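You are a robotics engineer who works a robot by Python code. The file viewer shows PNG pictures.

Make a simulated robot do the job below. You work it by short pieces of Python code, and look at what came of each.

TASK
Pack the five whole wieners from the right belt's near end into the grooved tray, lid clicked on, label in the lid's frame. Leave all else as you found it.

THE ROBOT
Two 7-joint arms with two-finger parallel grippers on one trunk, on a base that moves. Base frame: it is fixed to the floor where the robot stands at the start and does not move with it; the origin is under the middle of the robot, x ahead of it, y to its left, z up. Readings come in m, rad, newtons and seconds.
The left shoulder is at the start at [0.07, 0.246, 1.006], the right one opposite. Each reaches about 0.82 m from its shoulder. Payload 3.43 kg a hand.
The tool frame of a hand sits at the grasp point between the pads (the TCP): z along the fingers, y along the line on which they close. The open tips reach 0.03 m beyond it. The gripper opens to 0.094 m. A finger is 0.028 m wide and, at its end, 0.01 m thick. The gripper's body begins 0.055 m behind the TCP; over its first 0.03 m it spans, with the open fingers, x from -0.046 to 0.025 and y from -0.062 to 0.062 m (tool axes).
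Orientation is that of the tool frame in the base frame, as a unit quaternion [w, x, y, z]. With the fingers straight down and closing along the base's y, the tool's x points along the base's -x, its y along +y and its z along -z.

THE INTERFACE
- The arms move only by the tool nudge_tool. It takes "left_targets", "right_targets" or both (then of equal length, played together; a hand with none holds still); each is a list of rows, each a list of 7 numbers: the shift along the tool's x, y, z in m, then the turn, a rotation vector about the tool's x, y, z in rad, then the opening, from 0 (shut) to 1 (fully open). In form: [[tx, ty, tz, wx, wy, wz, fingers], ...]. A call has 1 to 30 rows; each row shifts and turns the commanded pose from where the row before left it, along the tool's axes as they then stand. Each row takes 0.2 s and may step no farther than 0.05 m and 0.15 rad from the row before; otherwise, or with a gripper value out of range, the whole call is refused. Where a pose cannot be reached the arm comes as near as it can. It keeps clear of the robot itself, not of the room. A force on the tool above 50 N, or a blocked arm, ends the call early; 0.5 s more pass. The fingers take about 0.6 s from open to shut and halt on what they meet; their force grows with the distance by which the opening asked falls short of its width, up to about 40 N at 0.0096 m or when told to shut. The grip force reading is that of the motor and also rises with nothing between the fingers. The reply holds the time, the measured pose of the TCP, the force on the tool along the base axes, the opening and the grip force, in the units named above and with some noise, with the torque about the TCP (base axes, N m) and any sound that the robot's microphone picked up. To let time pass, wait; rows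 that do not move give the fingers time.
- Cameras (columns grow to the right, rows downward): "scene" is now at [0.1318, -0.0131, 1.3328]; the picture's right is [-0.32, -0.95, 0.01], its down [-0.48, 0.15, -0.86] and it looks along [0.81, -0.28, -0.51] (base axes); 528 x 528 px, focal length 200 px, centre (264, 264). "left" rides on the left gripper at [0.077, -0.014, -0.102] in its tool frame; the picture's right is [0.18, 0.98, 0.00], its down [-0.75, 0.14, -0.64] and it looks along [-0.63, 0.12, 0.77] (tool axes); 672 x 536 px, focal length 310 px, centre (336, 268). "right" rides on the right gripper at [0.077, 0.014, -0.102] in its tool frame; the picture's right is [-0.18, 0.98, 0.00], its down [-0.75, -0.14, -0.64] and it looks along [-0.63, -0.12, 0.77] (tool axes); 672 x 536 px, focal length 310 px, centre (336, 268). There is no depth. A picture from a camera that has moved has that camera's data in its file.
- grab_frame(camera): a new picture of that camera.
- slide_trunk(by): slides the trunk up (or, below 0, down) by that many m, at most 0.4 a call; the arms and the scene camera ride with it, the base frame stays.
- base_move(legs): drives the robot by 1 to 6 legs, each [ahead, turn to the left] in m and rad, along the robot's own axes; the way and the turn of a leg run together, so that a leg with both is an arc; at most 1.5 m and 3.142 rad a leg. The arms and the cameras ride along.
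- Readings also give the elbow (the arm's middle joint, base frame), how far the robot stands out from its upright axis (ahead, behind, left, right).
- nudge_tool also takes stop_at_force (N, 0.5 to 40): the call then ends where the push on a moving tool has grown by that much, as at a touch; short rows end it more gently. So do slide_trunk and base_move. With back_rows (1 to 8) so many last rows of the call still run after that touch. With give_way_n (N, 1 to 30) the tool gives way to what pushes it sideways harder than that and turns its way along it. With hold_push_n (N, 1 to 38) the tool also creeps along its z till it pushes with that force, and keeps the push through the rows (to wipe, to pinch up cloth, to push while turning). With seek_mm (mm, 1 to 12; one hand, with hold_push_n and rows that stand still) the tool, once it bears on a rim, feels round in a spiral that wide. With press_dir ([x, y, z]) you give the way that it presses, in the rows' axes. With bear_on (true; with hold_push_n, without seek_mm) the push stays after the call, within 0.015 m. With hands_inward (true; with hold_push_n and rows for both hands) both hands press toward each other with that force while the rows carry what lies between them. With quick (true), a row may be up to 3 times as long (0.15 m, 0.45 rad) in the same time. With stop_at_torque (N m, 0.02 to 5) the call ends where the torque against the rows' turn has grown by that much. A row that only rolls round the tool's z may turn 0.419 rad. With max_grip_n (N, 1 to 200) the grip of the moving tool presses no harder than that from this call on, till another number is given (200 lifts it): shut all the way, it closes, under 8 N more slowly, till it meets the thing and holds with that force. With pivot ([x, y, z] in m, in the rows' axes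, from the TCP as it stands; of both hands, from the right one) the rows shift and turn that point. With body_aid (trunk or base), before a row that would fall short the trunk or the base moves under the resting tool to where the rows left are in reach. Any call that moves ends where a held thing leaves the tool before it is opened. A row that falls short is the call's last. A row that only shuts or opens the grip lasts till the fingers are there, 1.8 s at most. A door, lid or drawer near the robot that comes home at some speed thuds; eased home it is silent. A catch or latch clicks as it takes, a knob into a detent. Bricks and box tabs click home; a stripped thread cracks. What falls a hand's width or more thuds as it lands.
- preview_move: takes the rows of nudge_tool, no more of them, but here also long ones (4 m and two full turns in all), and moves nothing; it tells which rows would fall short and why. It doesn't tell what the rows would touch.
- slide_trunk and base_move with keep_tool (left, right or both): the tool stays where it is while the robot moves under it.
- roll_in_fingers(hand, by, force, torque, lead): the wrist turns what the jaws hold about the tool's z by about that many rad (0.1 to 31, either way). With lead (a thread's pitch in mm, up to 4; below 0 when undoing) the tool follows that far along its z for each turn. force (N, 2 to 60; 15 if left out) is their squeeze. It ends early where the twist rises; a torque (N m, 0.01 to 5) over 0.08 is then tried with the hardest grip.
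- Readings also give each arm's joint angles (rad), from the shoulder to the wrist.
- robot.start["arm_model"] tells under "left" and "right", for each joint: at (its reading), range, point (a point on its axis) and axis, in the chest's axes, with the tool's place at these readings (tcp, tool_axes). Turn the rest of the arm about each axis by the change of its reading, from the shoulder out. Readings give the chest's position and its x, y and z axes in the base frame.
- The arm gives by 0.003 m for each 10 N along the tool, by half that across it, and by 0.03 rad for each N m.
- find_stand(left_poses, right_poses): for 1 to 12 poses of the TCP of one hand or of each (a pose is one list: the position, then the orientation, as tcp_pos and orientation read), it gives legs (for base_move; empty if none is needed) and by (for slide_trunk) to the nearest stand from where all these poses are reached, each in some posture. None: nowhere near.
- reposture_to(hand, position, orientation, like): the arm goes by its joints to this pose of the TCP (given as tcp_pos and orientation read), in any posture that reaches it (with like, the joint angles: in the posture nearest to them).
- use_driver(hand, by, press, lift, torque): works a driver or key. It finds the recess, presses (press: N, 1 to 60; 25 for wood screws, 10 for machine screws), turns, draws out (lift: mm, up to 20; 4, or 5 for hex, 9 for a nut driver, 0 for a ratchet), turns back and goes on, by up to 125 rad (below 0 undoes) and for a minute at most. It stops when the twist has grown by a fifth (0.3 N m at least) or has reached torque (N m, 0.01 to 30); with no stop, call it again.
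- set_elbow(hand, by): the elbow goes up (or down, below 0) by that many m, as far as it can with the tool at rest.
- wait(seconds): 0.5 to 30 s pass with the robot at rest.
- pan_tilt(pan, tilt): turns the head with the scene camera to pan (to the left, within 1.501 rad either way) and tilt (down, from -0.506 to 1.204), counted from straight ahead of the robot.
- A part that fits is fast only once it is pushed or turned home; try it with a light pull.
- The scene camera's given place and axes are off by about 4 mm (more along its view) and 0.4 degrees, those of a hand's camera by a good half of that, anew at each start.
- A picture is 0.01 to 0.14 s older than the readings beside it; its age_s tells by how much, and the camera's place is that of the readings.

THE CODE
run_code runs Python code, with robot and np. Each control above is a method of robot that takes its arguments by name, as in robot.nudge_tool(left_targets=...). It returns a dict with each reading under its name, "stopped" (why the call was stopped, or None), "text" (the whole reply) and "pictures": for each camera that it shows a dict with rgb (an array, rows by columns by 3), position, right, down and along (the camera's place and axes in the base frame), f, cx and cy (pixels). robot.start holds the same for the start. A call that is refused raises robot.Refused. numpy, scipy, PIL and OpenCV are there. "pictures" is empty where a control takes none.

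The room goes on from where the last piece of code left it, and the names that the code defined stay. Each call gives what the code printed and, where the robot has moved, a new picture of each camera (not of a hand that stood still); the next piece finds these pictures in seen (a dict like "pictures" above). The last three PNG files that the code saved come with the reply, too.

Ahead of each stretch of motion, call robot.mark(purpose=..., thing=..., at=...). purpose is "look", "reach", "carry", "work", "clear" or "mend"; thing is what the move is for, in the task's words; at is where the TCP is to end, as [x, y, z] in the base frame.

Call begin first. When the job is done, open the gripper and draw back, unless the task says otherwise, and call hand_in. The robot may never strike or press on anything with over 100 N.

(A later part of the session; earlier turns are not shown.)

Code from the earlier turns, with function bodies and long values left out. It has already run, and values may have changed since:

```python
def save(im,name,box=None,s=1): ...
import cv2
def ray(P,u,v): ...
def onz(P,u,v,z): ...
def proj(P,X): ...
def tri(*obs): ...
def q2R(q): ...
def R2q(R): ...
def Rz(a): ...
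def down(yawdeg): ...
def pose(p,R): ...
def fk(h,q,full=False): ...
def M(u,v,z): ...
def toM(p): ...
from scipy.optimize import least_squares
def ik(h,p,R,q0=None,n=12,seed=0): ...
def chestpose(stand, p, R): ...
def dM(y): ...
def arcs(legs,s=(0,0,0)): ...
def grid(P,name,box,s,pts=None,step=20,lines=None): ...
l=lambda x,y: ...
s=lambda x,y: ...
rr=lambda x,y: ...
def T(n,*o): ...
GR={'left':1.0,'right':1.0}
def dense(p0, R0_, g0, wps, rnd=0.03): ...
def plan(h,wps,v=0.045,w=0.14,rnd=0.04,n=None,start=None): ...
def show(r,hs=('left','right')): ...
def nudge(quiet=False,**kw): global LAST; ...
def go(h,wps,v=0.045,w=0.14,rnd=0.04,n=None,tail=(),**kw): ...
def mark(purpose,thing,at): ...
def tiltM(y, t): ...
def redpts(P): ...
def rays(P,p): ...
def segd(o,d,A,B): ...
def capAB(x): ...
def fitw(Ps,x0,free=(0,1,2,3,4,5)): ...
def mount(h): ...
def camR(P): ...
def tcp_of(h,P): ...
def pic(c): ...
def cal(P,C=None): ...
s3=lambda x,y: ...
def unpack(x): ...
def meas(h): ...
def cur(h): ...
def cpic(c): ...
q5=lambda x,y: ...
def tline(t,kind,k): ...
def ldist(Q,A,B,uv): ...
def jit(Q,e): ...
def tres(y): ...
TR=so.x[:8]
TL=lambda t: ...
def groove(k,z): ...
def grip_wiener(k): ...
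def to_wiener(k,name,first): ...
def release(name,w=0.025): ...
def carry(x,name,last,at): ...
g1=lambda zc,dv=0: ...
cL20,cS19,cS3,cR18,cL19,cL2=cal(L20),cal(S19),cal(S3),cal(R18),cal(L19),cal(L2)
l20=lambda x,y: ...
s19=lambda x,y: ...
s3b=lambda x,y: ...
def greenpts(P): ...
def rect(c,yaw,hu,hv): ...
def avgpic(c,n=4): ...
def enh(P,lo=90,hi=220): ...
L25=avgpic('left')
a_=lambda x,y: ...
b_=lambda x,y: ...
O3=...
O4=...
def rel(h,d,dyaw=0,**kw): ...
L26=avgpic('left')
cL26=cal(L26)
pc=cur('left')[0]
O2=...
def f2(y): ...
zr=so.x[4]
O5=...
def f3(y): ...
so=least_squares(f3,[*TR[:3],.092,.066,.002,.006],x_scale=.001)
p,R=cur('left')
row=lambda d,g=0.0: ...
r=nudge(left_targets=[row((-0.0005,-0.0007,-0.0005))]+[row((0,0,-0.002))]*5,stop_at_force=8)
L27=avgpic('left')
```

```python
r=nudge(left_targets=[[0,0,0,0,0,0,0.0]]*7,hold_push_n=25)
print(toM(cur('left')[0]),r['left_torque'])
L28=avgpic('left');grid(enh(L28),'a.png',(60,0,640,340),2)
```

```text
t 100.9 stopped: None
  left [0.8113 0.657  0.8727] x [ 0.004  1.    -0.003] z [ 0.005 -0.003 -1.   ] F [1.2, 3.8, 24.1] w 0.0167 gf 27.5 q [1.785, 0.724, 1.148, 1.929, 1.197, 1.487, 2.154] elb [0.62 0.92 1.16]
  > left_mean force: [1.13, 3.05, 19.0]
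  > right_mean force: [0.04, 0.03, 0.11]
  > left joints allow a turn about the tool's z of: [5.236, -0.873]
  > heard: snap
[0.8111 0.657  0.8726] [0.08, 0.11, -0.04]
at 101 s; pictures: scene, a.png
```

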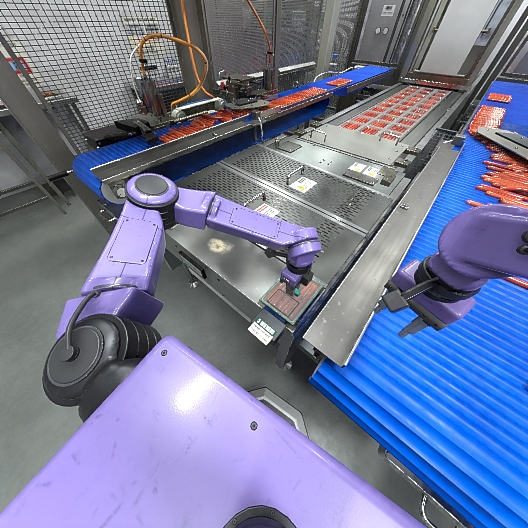

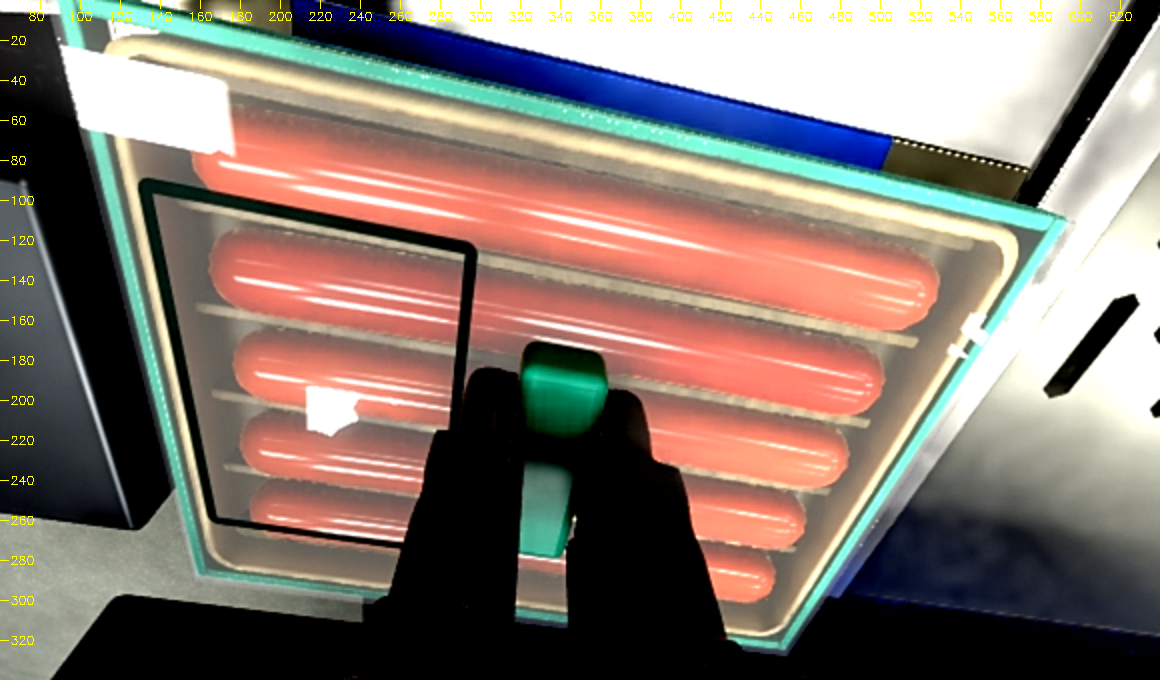

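```python
mark('work','lid, light pull to check it',M(0.811,0.657,0.876))
r=nudge(left_targets=[[0,0,-0.0015,0,0,0,0.0]]*2+[[0,0,0,0,0,0,0.0]]*2)
print(toM(cur('left')[0]),r['left_torque'])
L29=avgpic('left');grid(enh(L29),'a.png',(60,0,640,340),2)
```

```text
t 101.8 stopped: None
  left [0.8114 0.6569 0.8727] x [ 0.004  1.    -0.003] z [ 0.005 -0.003 -1.   ] F [0.7, 2.1, 16.4] w 0.0167 gf 27.1 q [1.787, 0.726, 1.148, 1.932, 1.197, 1.489, 2.155] elb [0.62 0.91 1.17]
  > left_mean force: [0.94, 2.71, 17.45]
  > right_mean force: [-0.2, 0.17, 0.2]
  > left joints allow a turn about the tool's z of: [5.236, -0.873]
[0.8112 0.6568 0.8726] [-0.03, 0.04, -0.02]
at 102 s; pictures: scene, a.png
```

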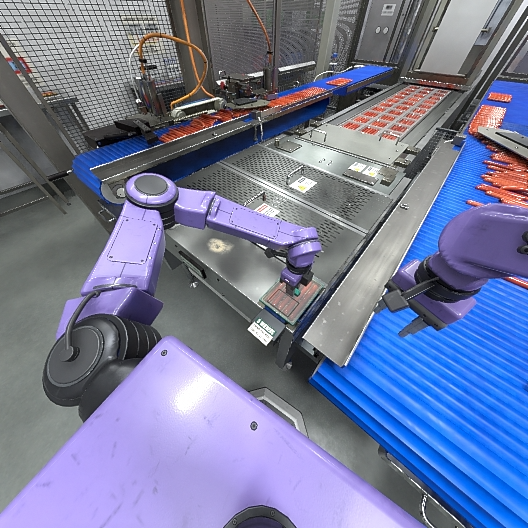

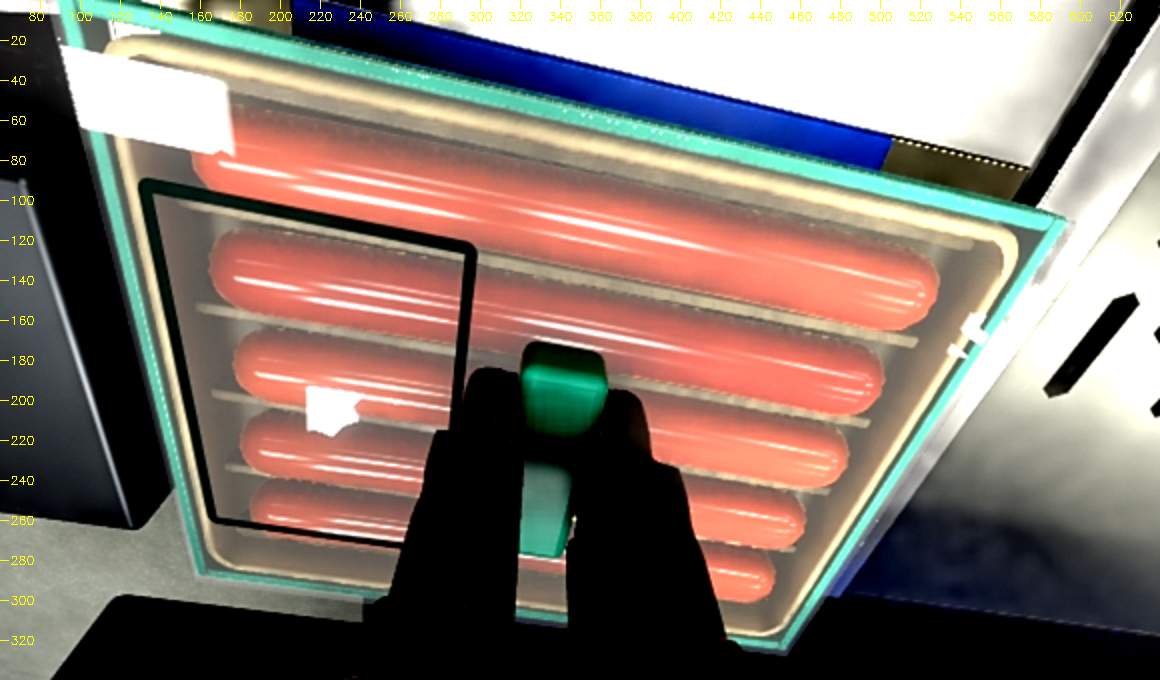

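```python
r=nudge(left_targets=[[0,0,-0.0028,0,0,0,0.0]]*3+[[0,0,0,0,0,0,0.0]]*3)
print(toM(cur('left')[0]),r['left_torque'])
L30=avgpic('left');grid(enh(L30),'a.png',(60,0,640,340),2)
d=np.abs(L30['rgb'].astype(float)-L28['rgb']).mean(2)
grid(np.repeat(np.clip(d*6,0,255)[...,None],3,2),'b.png',(60,0,640,340),2)
```

```text
t 103.1 stopped: None
  left [0.8118 0.6568 0.8731] x [ 0.007  1.    -0.002] z [-0.001 -0.002 -1.   ] F [0.0, 0.8, -2.0] w 0.0167 gf 27.2 q [1.791, 0.726, 1.148, 1.936, 1.199, 1.492, 2.157] elb [0.62 0.91 1.17]
  > left_mean force: [-0.14, 0.08, -1.42]
  > right_mean force: [0.26, 0.13, -0.5]
  > left joints allow a turn about the tool's z of: [5.061, -0.873]
[0.8114 0.6569 0.8735] [-0.09, -0.02, -0.03]
at 103 s; pictures: scene, a.png, b.png
```

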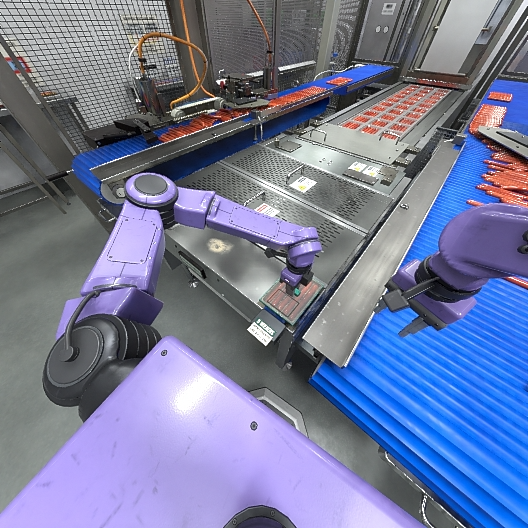

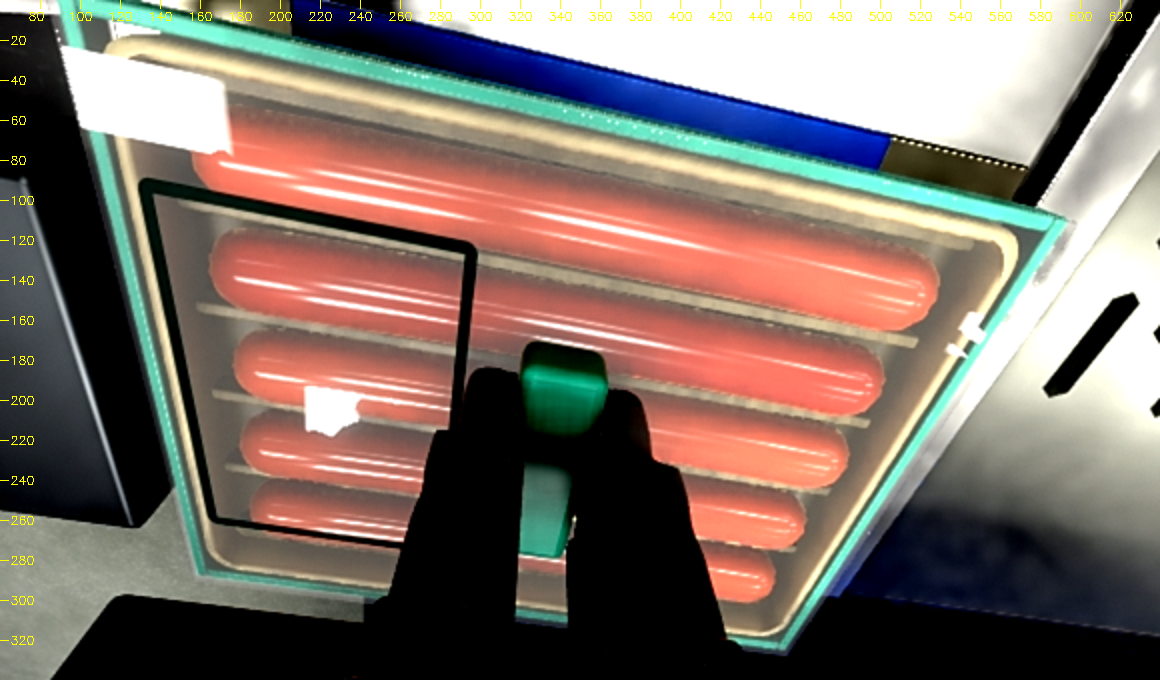

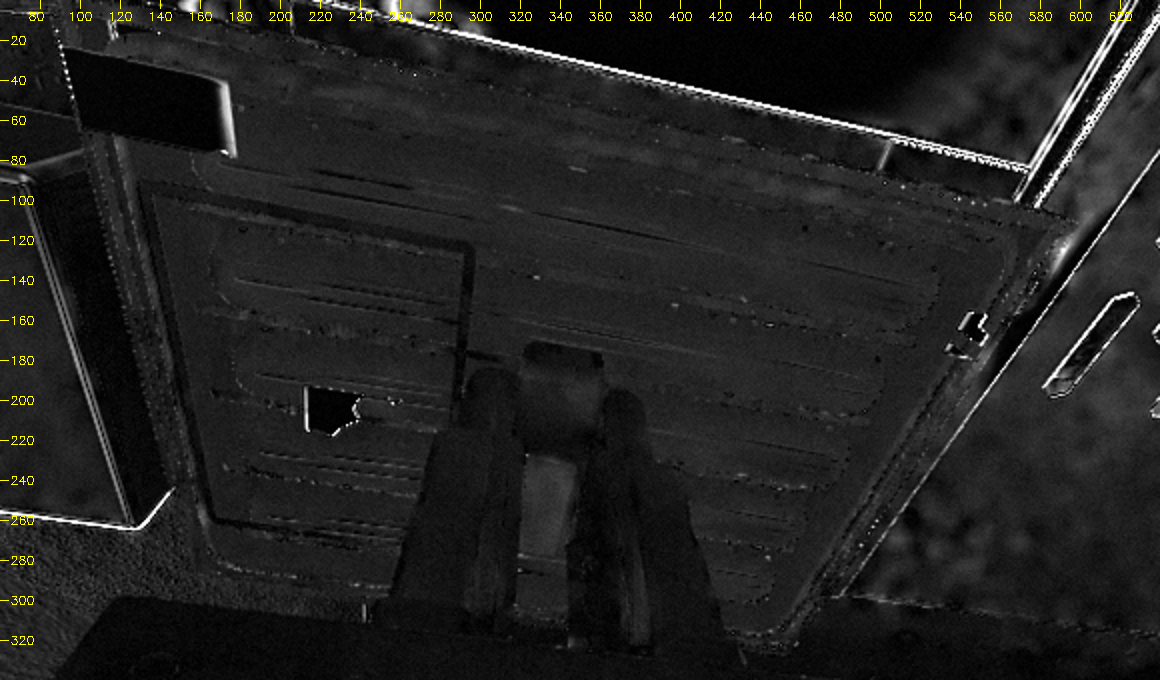

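```python
mark('clear','lid',M(0.811,0.657,0.8725))
r=nudge(left_targets=[[0,0,0.0014,0,0,0,0.0],[0,0,0,0,0,0,0.0],[0,0,0,0,0,0,0.034/0.094]])
L31=avgpic('left');S31=avgpic('scene')
r18=lambda x,y:(cR18,300+x/4,40+y/4);l19=lambda x,y:(cL19,440+x/4,y/4);lc=lambda x,y:(cL2,210+x/5,40+y/5)
LB=[T('NL',r18(662,99),l19(548,992),lc(962,354)),T('NR',r18(336,99),l19(823,872),lc(773,109)),T('FR',r18(320,345),l19(805,736),lc(615,280)),T('FL',r18(607,344),l19(511,874),lc(806,500))]
T('holdNL',r18(665,221),l19(497,948),lc(902,452));T('holdNR',r18(289,222),l19(846,793),lc(668,165))
grid(cal(S31),'a.png',(235,260,335,355),9,step=10,lines=[LB+LB[:1]])
grid(cal(L25),'b.png',(0,40,160,260),5,step=10,pts=LB)
for h,wp in [('left',[(M(0.811,0.657,0.925),None,None),(M(0.6305,0.6475,0.925),dM(180),0.9),(M(0.6305,0.6475,0.87),None,None)]),
             ('right',[(M(0.6305,0.6475,1.04),dM(0),0.9),(M(0.6305,0.6475,0.87),None,None)])]:
    print(h,robot.preview_move(**{h+'_targets':plan(h,wp)})['text'])
```

```text
t 104.0 stopped: None
  left [0.8111 0.6576 0.8727] x [ 0.007  1.    -0.001] z [ 0.002 -0.001 -1.   ] F [0.9, -0.5, 2.2] w 0.0337 gf 0.1 q [1.789, 0.726, 1.148, 1.934, 1.197, 1.489, 2.155] elb [0.62 0.91 1.17]
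  > left_mean force: [-0.07, -0.11, 0.4]
  > right_mean force: [0.38, 0.21, 0.13]
  > left joints allow a turn about the tool's z of: [5.061, -0.873]
NL [0.6232 0.6817 0.8418] [0.0013, 0.0021, 0.0014]
NR [0.6234 0.611  0.8419] [0.0014, 0.0026, 0.0012]
FR [0.6736 0.6113 0.8407] [0.0018, 0.0032, 0.0017]
FL [0.6736 0.6821 0.8403] [0.0012, 0.0026, 0.002]
holdNL [0.6476 0.6901 0.8393] [0.0007, 0.002, 0.0014]
holdNR [0.6475 0.6028 0.8403] [0.0013, 0.0023, 0.001]
left left hand would fall short: row 13, 14 (row 13: joint 4 at its end (1 is at the shoulder); short by 0.017 m and 0.14 rad; the last pose is in reach with the trunk moved by 0.05 m; with body_aid the robot looks for a place from which the rows are in reach)
right every row is in reach
at 104 s; pictures: scene, left, a.png, b.png
```

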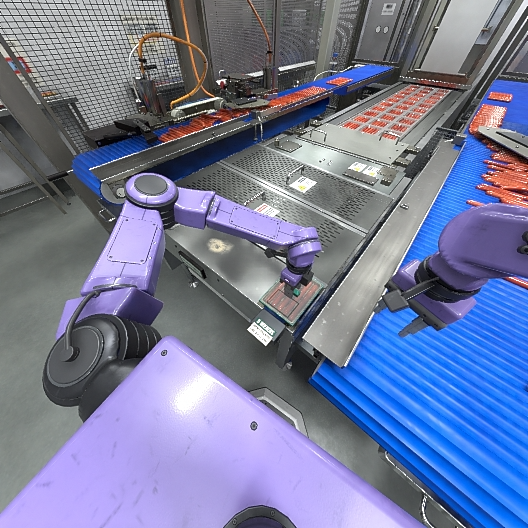

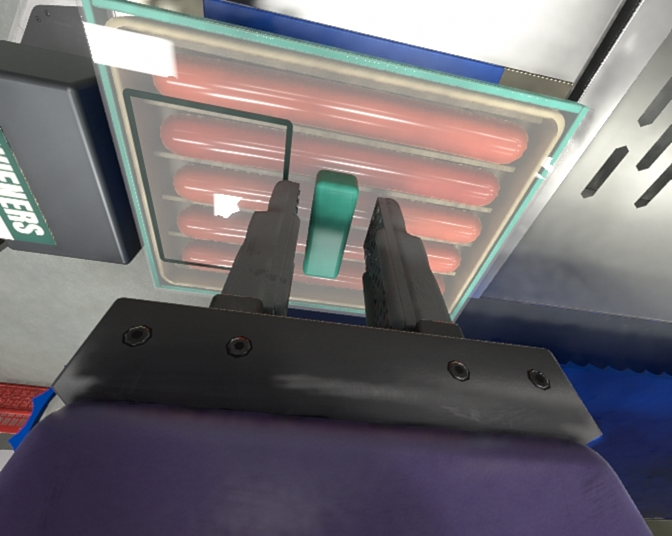

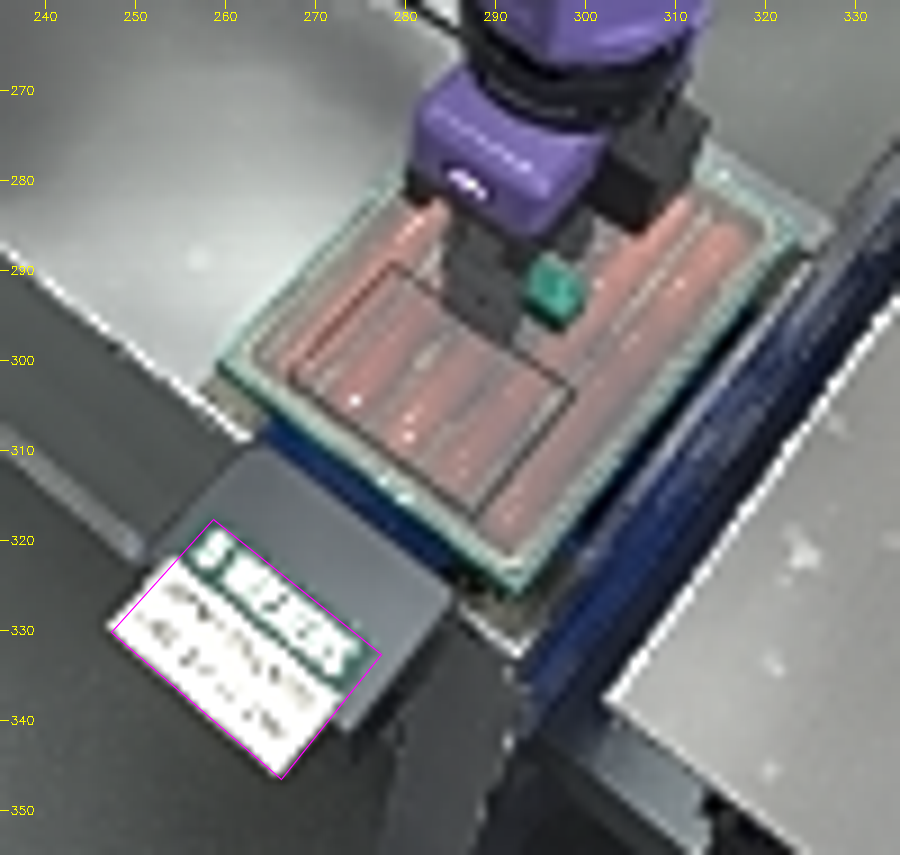

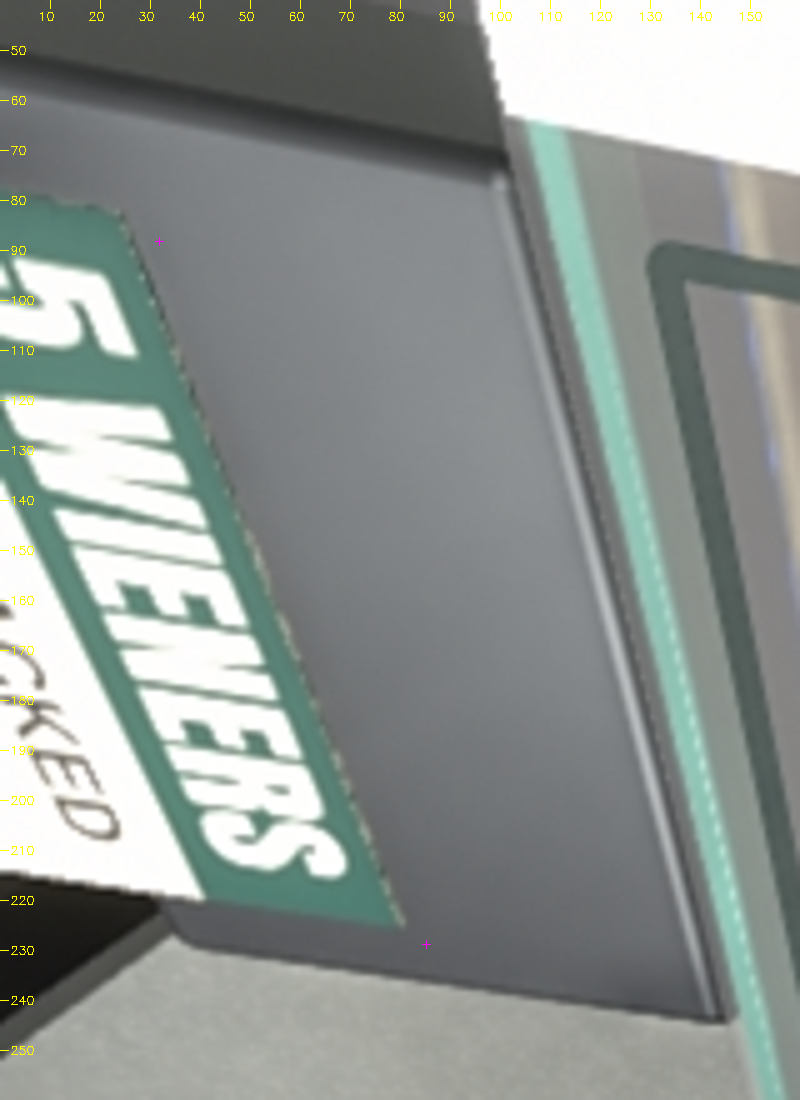

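```python
wl=[(M(0.811,0.657,0.925),None,None),(M(0.70,0.85,0.925),tiltM(270,30),1.0)]
wr=[(M(0.6305,0.6465,1.04),dM(0),0.088/0.094),(M(0.6305,0.6465,0.905),None,None)]
rl=plan('left',wl,rnd=0.025);rr_=plan('right',wr)
rr_=[[0,0,0,0,0,0,GR['right']]]*2+rr_
rl=rl+[[0,0,0,0,0,0,1.0]]*(len(rr_)-len(rl));print(len(rl),len(rr_))
pv=robot.preview_move(left_targets=rl,right_targets=rr_)['text'];print(pv)
if 'fall short' not in pv:
    mark('reach','label',M(0.6305,0.6465,0.869))
    r=nudge(left_targets=rl,right_targets=rr_)
    R32=avgpic('right');L32=avgpic('left')
    grid(R32,'a.png',(200,90,480,330),4)
    grid(L32,'b.png',(220,130,460,310),5)
```

```text
13 13
every row is in reach
t 108.0 stopped: None
  left [0.7002 0.8503 0.9237] x [-0.001  0.864 -0.503] z [ 0.001 -0.503 -0.864] F [1.0, 0.2, 0.4] w 0.0937 gf 0.0 q [1.911, 1.7, 1.141, 2.077, 1.501, 1.672, 1.255] elb [0.37 1.   1.11]
  right [0.6306 0.6453 0.9043] x [-1.    -0.001  0.001] z [-0.001 -0.003 -1.   ] F [0.7, 0.7, -0.9] w 0.0879 gf 0.0 q [1.902, -0.208, 1.304, 1.744, -0.878, -1.422, 2.396] elb [0.73 0.35 1.21]
  > left joints allow a turn about the tool's z of: [4.189, -1.745]
  > right joints allow a turn about the tool's z of: [0.698, -6.109]
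at 108 s; pictures: scene, right, left, a.png, b.png
```

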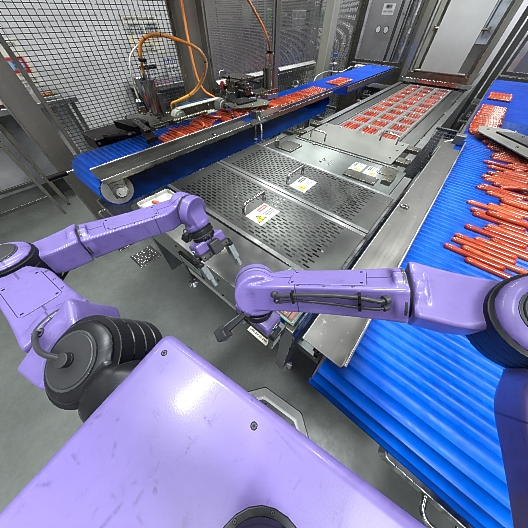

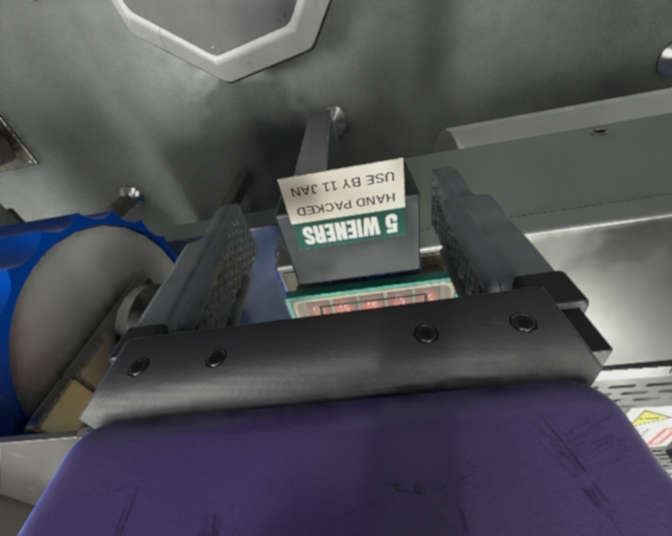

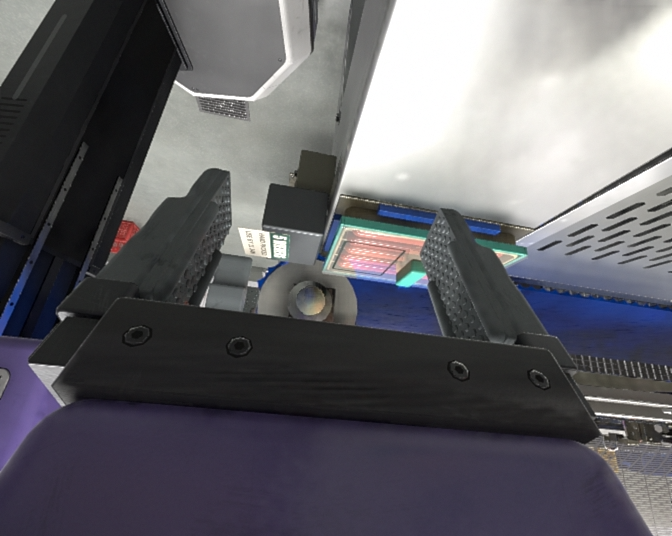

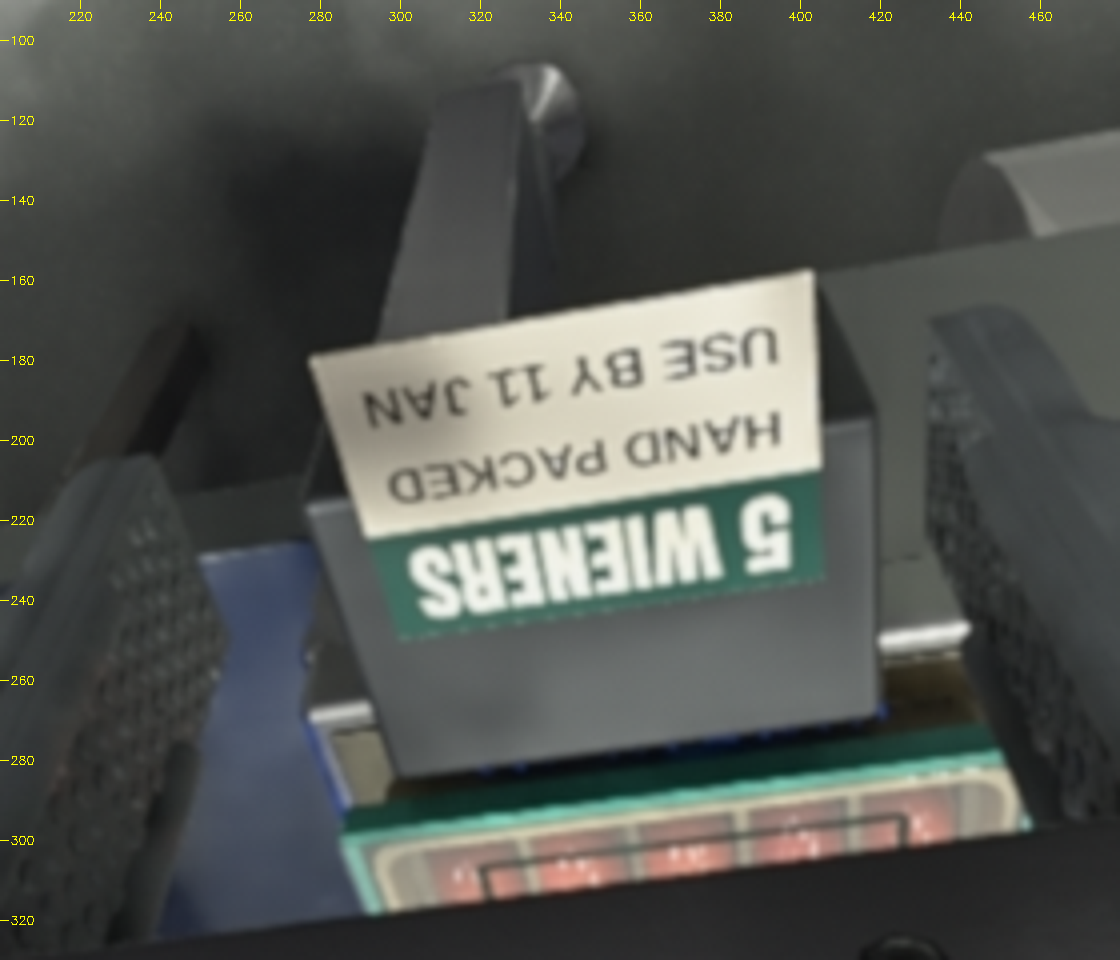

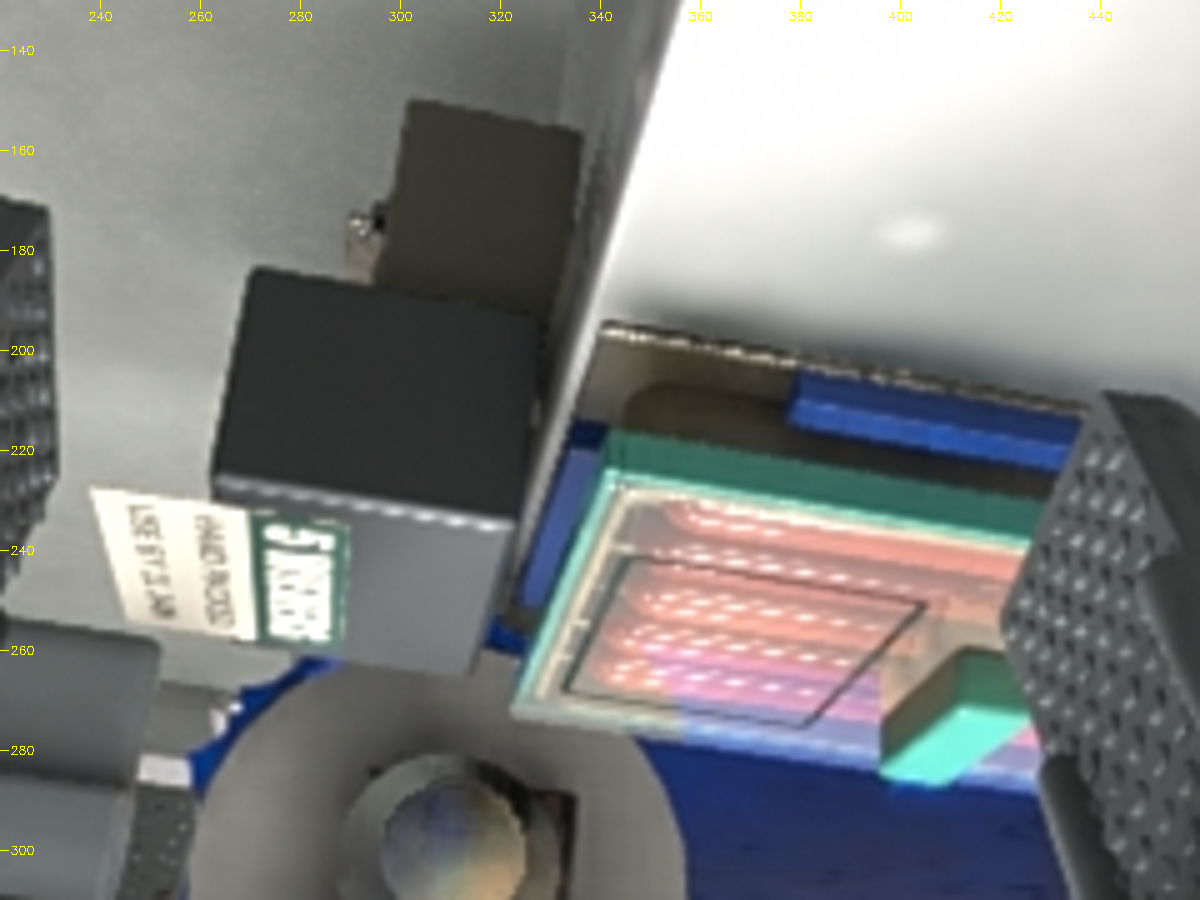

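```python
cR32,cL32=cal(R32),cal(L32)
r32=lambda x,y:(cR32,200+x/4,90+y/4);l32=lambda x,y:(cL32,220+x/5,130+y/5)
pr_=[(814,268),(308,356),(397,641),(825,578)];pl_=[(89,487),(128,622),(345,648),(350,522)]
for n,a,b in zip(('NL','NR','FR','FL'),pr_,pl_): T(n,r32(*a),l32(*b))
def fitlabel(Q,uv):
    def f(y):
        c=M(*y[:3]);Rl=cv2.Rodrigues(np.array(M(*y[3:6])))[0]
        return np.concatenate([proj(Q,c+Rl@M(i*.025,j*.035,0))-o for (i,j),o in zip([(-1,1),(-1,-1),(1,-1),(1,1)],uv) if o is not None]+[y[3:5]/0.02])
    so=least_squares(f,[*(toM(tcp_of('right',Q)[0])[:2]+[.017,0]),.841,0,0,0],x_scale=.001);return so.x,so.fun.round(1)
print(fitlabel(cR32,[r32(*a)[1:] for a in pr_]))
T('holdNL',r32(872,417),l32(213,482))
print([toM(onz(*r32(*a),0.8405)) for a in [(872,417),(306,504)]])
T('frame NL',r32(903,816),l32(634,558));T('frame NR',r32(483,869),l32(564,690))
print([toM(onz(*r32(*a),0.8412)) for a in [(903,816),(483,869)]])
print([toM(onz(*l32(*a),0.8412)) for a in [(634,558),(564,690),(803,725),(926,603)]])
p,R=cur('right');print(toM(p),toM(tcp_of('right',R32)[0]))
w=0.0879/2+0.0013
print('tip in L',proj(cL32,p+R@np.array([-.014,w+0.007,.029])),l32(160,642)[1:])
```

```text
NL [0.6228 0.6832 0.8423] [0.0001, 0.0001]
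NR [0.6228 0.6129 0.8423] [0.0005, 0.0005]
FR [0.6741 0.612  0.8406] [0.0, 0.0]
FL [0.6736 0.683  0.841 ] [0.0003, 0.0003]
(array([ 0.6474,  0.648 ,  0.8428, -0.0035, -0.0047, -0.0083]), array([ 0. ,  0.2, -0.2,  0.1, -0. , -0.3,  0.2, -0.1, -0.2, -0.2]))
holdNL [0.6468 0.6908 0.8408] [0.0, 0.0]
[array([0.6471, 0.6908, 0.8405]), array([0.646 , 0.605 , 0.8405])]
frame NL [0.7286 0.6946 0.8439] [0.0004, 0.0004]
frame NR [0.7277 0.6151 0.8441] [0.0, 0.0]
[array([0.7308, 0.6952, 0.8412]), array([0.7308, 0.6143, 0.8412])]
[array([0.7299, 0.6882, 0.8412]), array([0.7287, 0.6073, 0.8412]), array([0.79  , 0.6079, 0.8412]), array([0.7907, 0.6892, 0.8412])]
[0.6311 0.6454 0.9044] [0.6316 0.6455 0.9046]
tip in L [253.371  256.7223] (252.0, 258.4)
at 108 s; pictures: none, as the robot has not moved
```

```python
RB=dM(-0.3)
r=go('right',[(M(0.6305,0.648,0.869),RB,0.080/0.094)],v=0.015)
R33=avgpic('right');L33=avgpic('left');print(toM(cur('right')[0]))
grid(R33,'a.png',(200,130,480,330),4)
grid(L33,'b.png',(220,190,320,290),9,step=10)
```

```text
t 109.7 stopped: None
  right [0.6313 0.6504 0.8705] x [-1.     0.008  0.001] z [-0.001  0.004 -1.   ] F [-0.3, 0.0, 0.9] w 0.079 gf 0.1 q [1.836, -0.239, 1.241, 1.717, -0.97, -1.358, 2.4] elb [0.74 0.36 1.19]
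  > right joints allow a turn about the tool's z of: [0.698, -5.934]
[0.6315 0.6502 0.87  ]
at 110 s; pictures: scene, right, a.png, b.png
```

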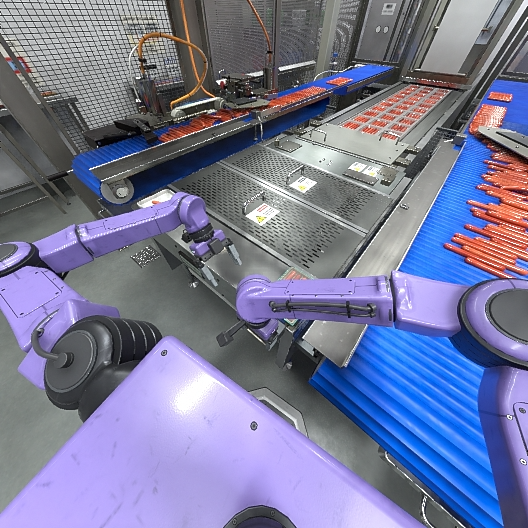

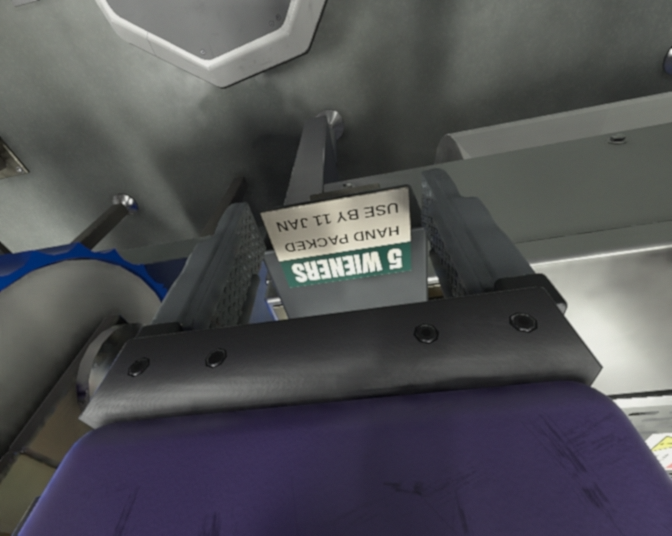

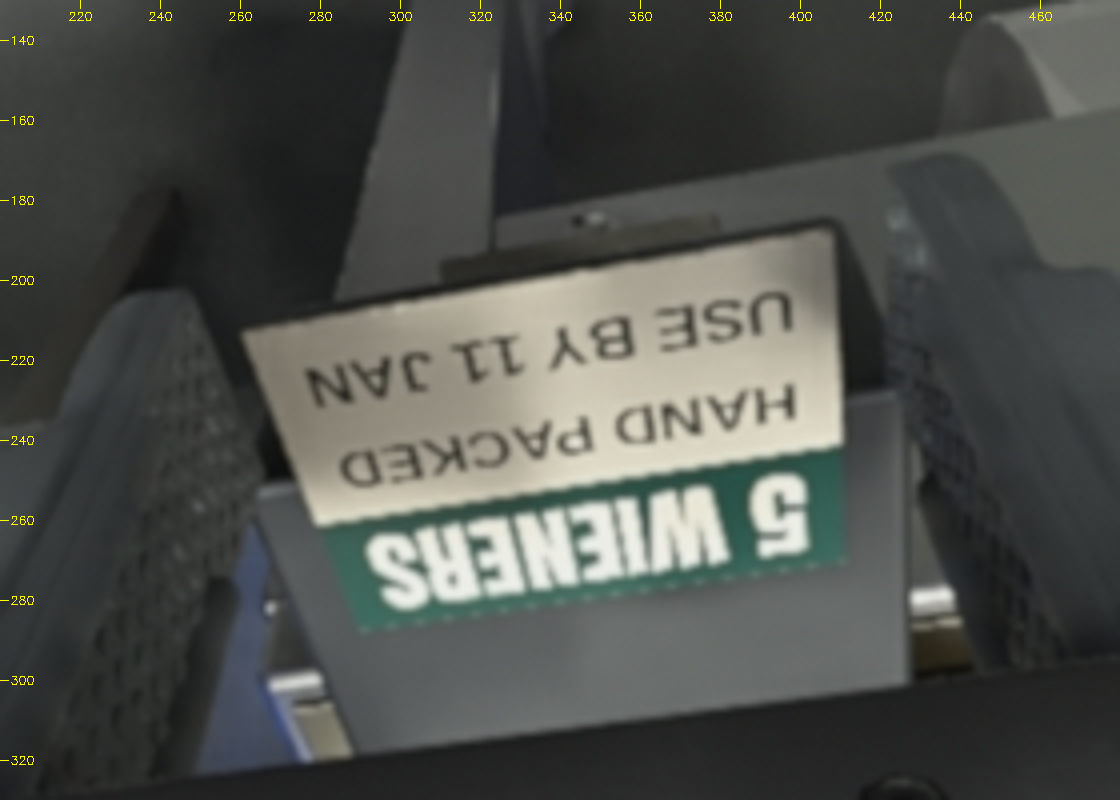

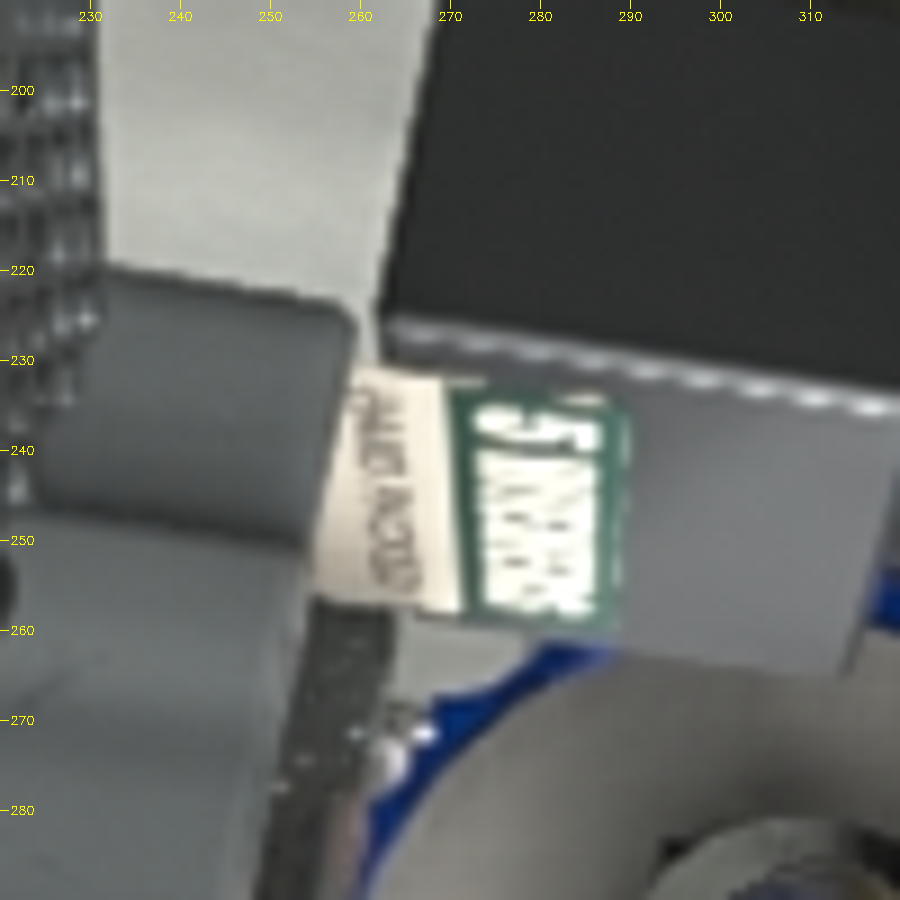

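```python
cR33=cal(R33)
uv33=[(200+x/4,130+y/4) for x,y in [(835,223),(241,331),(357,633),(846,561)]]
y,f=fitlabel(cR33,uv33);print(y,f)
p,R=tcp_of('right',R33);print('label in tool',R.T@(M(*y[:3])-p),toM(p),toM(R[:,0]))
```

```text
[ 0.6476  0.6496  0.8421 -0.0081 -0.0093 -0.0075] [-0.1  0.6 -0.3 -0.2  0.  -0.2  0.5 -0.3 -0.4 -0.5]
label in tool [-0.016  -0.0004  0.0273] [0.6317 0.6499 0.8695] [-1.      0.0078  0.0026]
at 110 s; pictures: none, as the robot has not moved
```

```python
GL=0.066/0.094
r=nudge(right_targets=[[0,0,0,0,0,0,GL]]*3,max_grip_n=4)
R34=avgpic('right');L34=avgpic('left')
grid(R34,'a.png',(200,130,480,330),4)
grid(L34,'b.png',(220,190,320,290),7,step=10)
```

```text
t 111.1 stopped: None
  right [0.6306 0.648  0.8702] x [-1.     0.009  0.   ] z [ 0.  0. -1.] F [-2.5, -1.8, -0.7] w 0.0699 gf 3.6 q [1.838, -0.241, 1.243, 1.716, -0.963, -1.363, 2.398] elb [0.73 0.36 1.19]
  > left_mean force: [0.03, 0.12, -0.32]
  > right_mean force: [-1.26, -1.21, 0.11]
  > right joints allow a turn about the tool's z of: [0.698, -5.934]
at 111 s; pictures: scene, right, a.png, b.png
```

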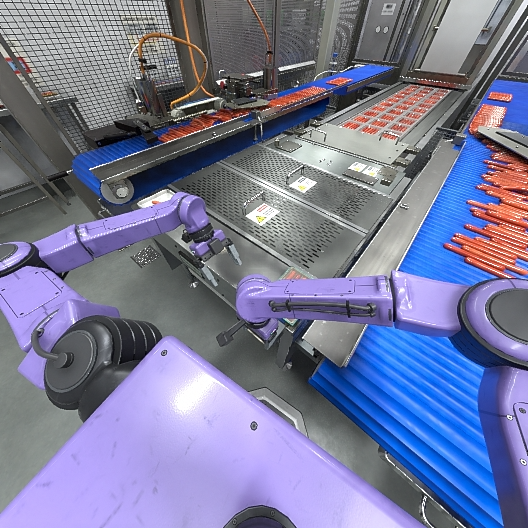

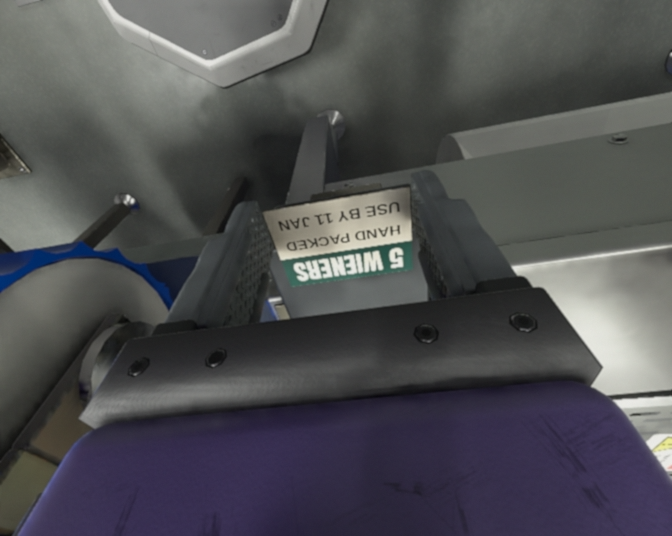

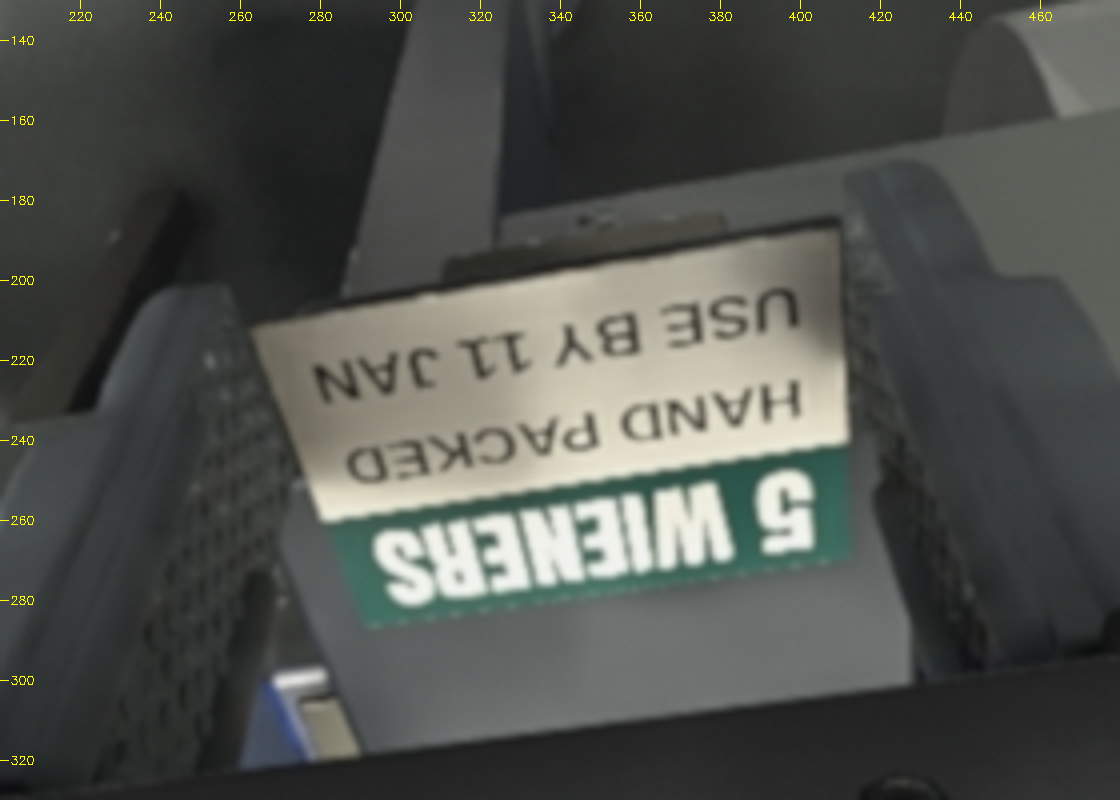

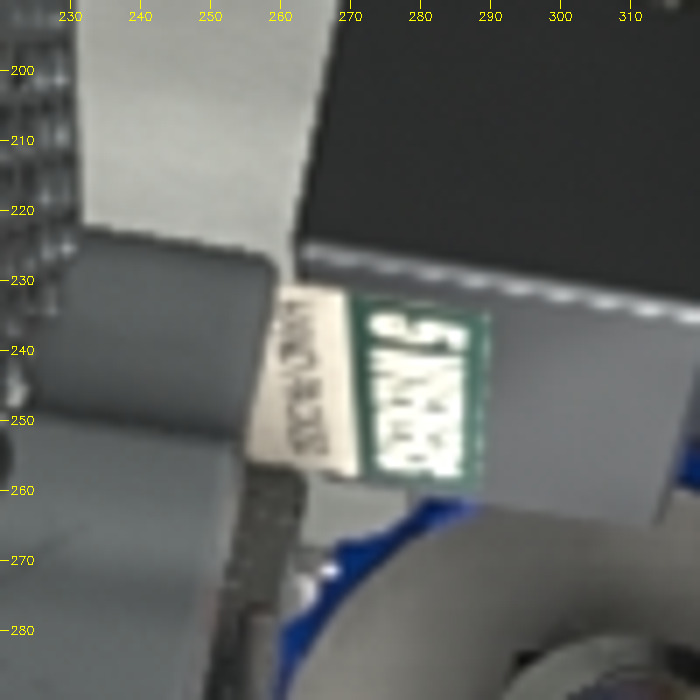

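```python
mark('work','label, drawn off its holder',M(0.625,0.648,0.8715))
p,R=cur('right')
row=lambda d,g:[float(x) for x in np.r_[R.T@M(*d),0,0,0,g]]
r=nudge(right_targets=[row((-0.0005,-0.0004,0),GL),row((-0.0015,-0.0003,0.0003),GL),row((-0.002,0,0.0006),GL),row((-0.002,0,0.0008),GL)],max_grip_n=7)
R35=avgpic('right');L35=avgpic('left');print(toM(cur('right')[0]))
grid(R35,'a.png',(200,130,480,330),4)
grid(L35,'b.png',(220,190,320,290),7,step=10)
```

```text
t 112.8 stopped: stopped in row 4 (right hand): the held thing left the tool; the commanded pose is now the measured one
  right [0.6244 0.6484 0.8719] x [-1.     0.009 -0.006] z [ 0.006  0.006 -1.   ] F [-0.3, -0.5, 0.8] w 0.068 gf 0.1 q [1.854, -0.25, 1.246, 1.733, -0.969, -1.351, 2.419] elb [0.74 0.36 1.2 ]
  > right joints allow a turn about the tool's z of: [0.698, -5.934]
  > stopped in row 4 (right hand): the held thing left the tool; the commanded pose is now the measured one
[0.6245 0.6485 0.8716]
at 113 s; pictures: scene, right, a.png, b.png
```

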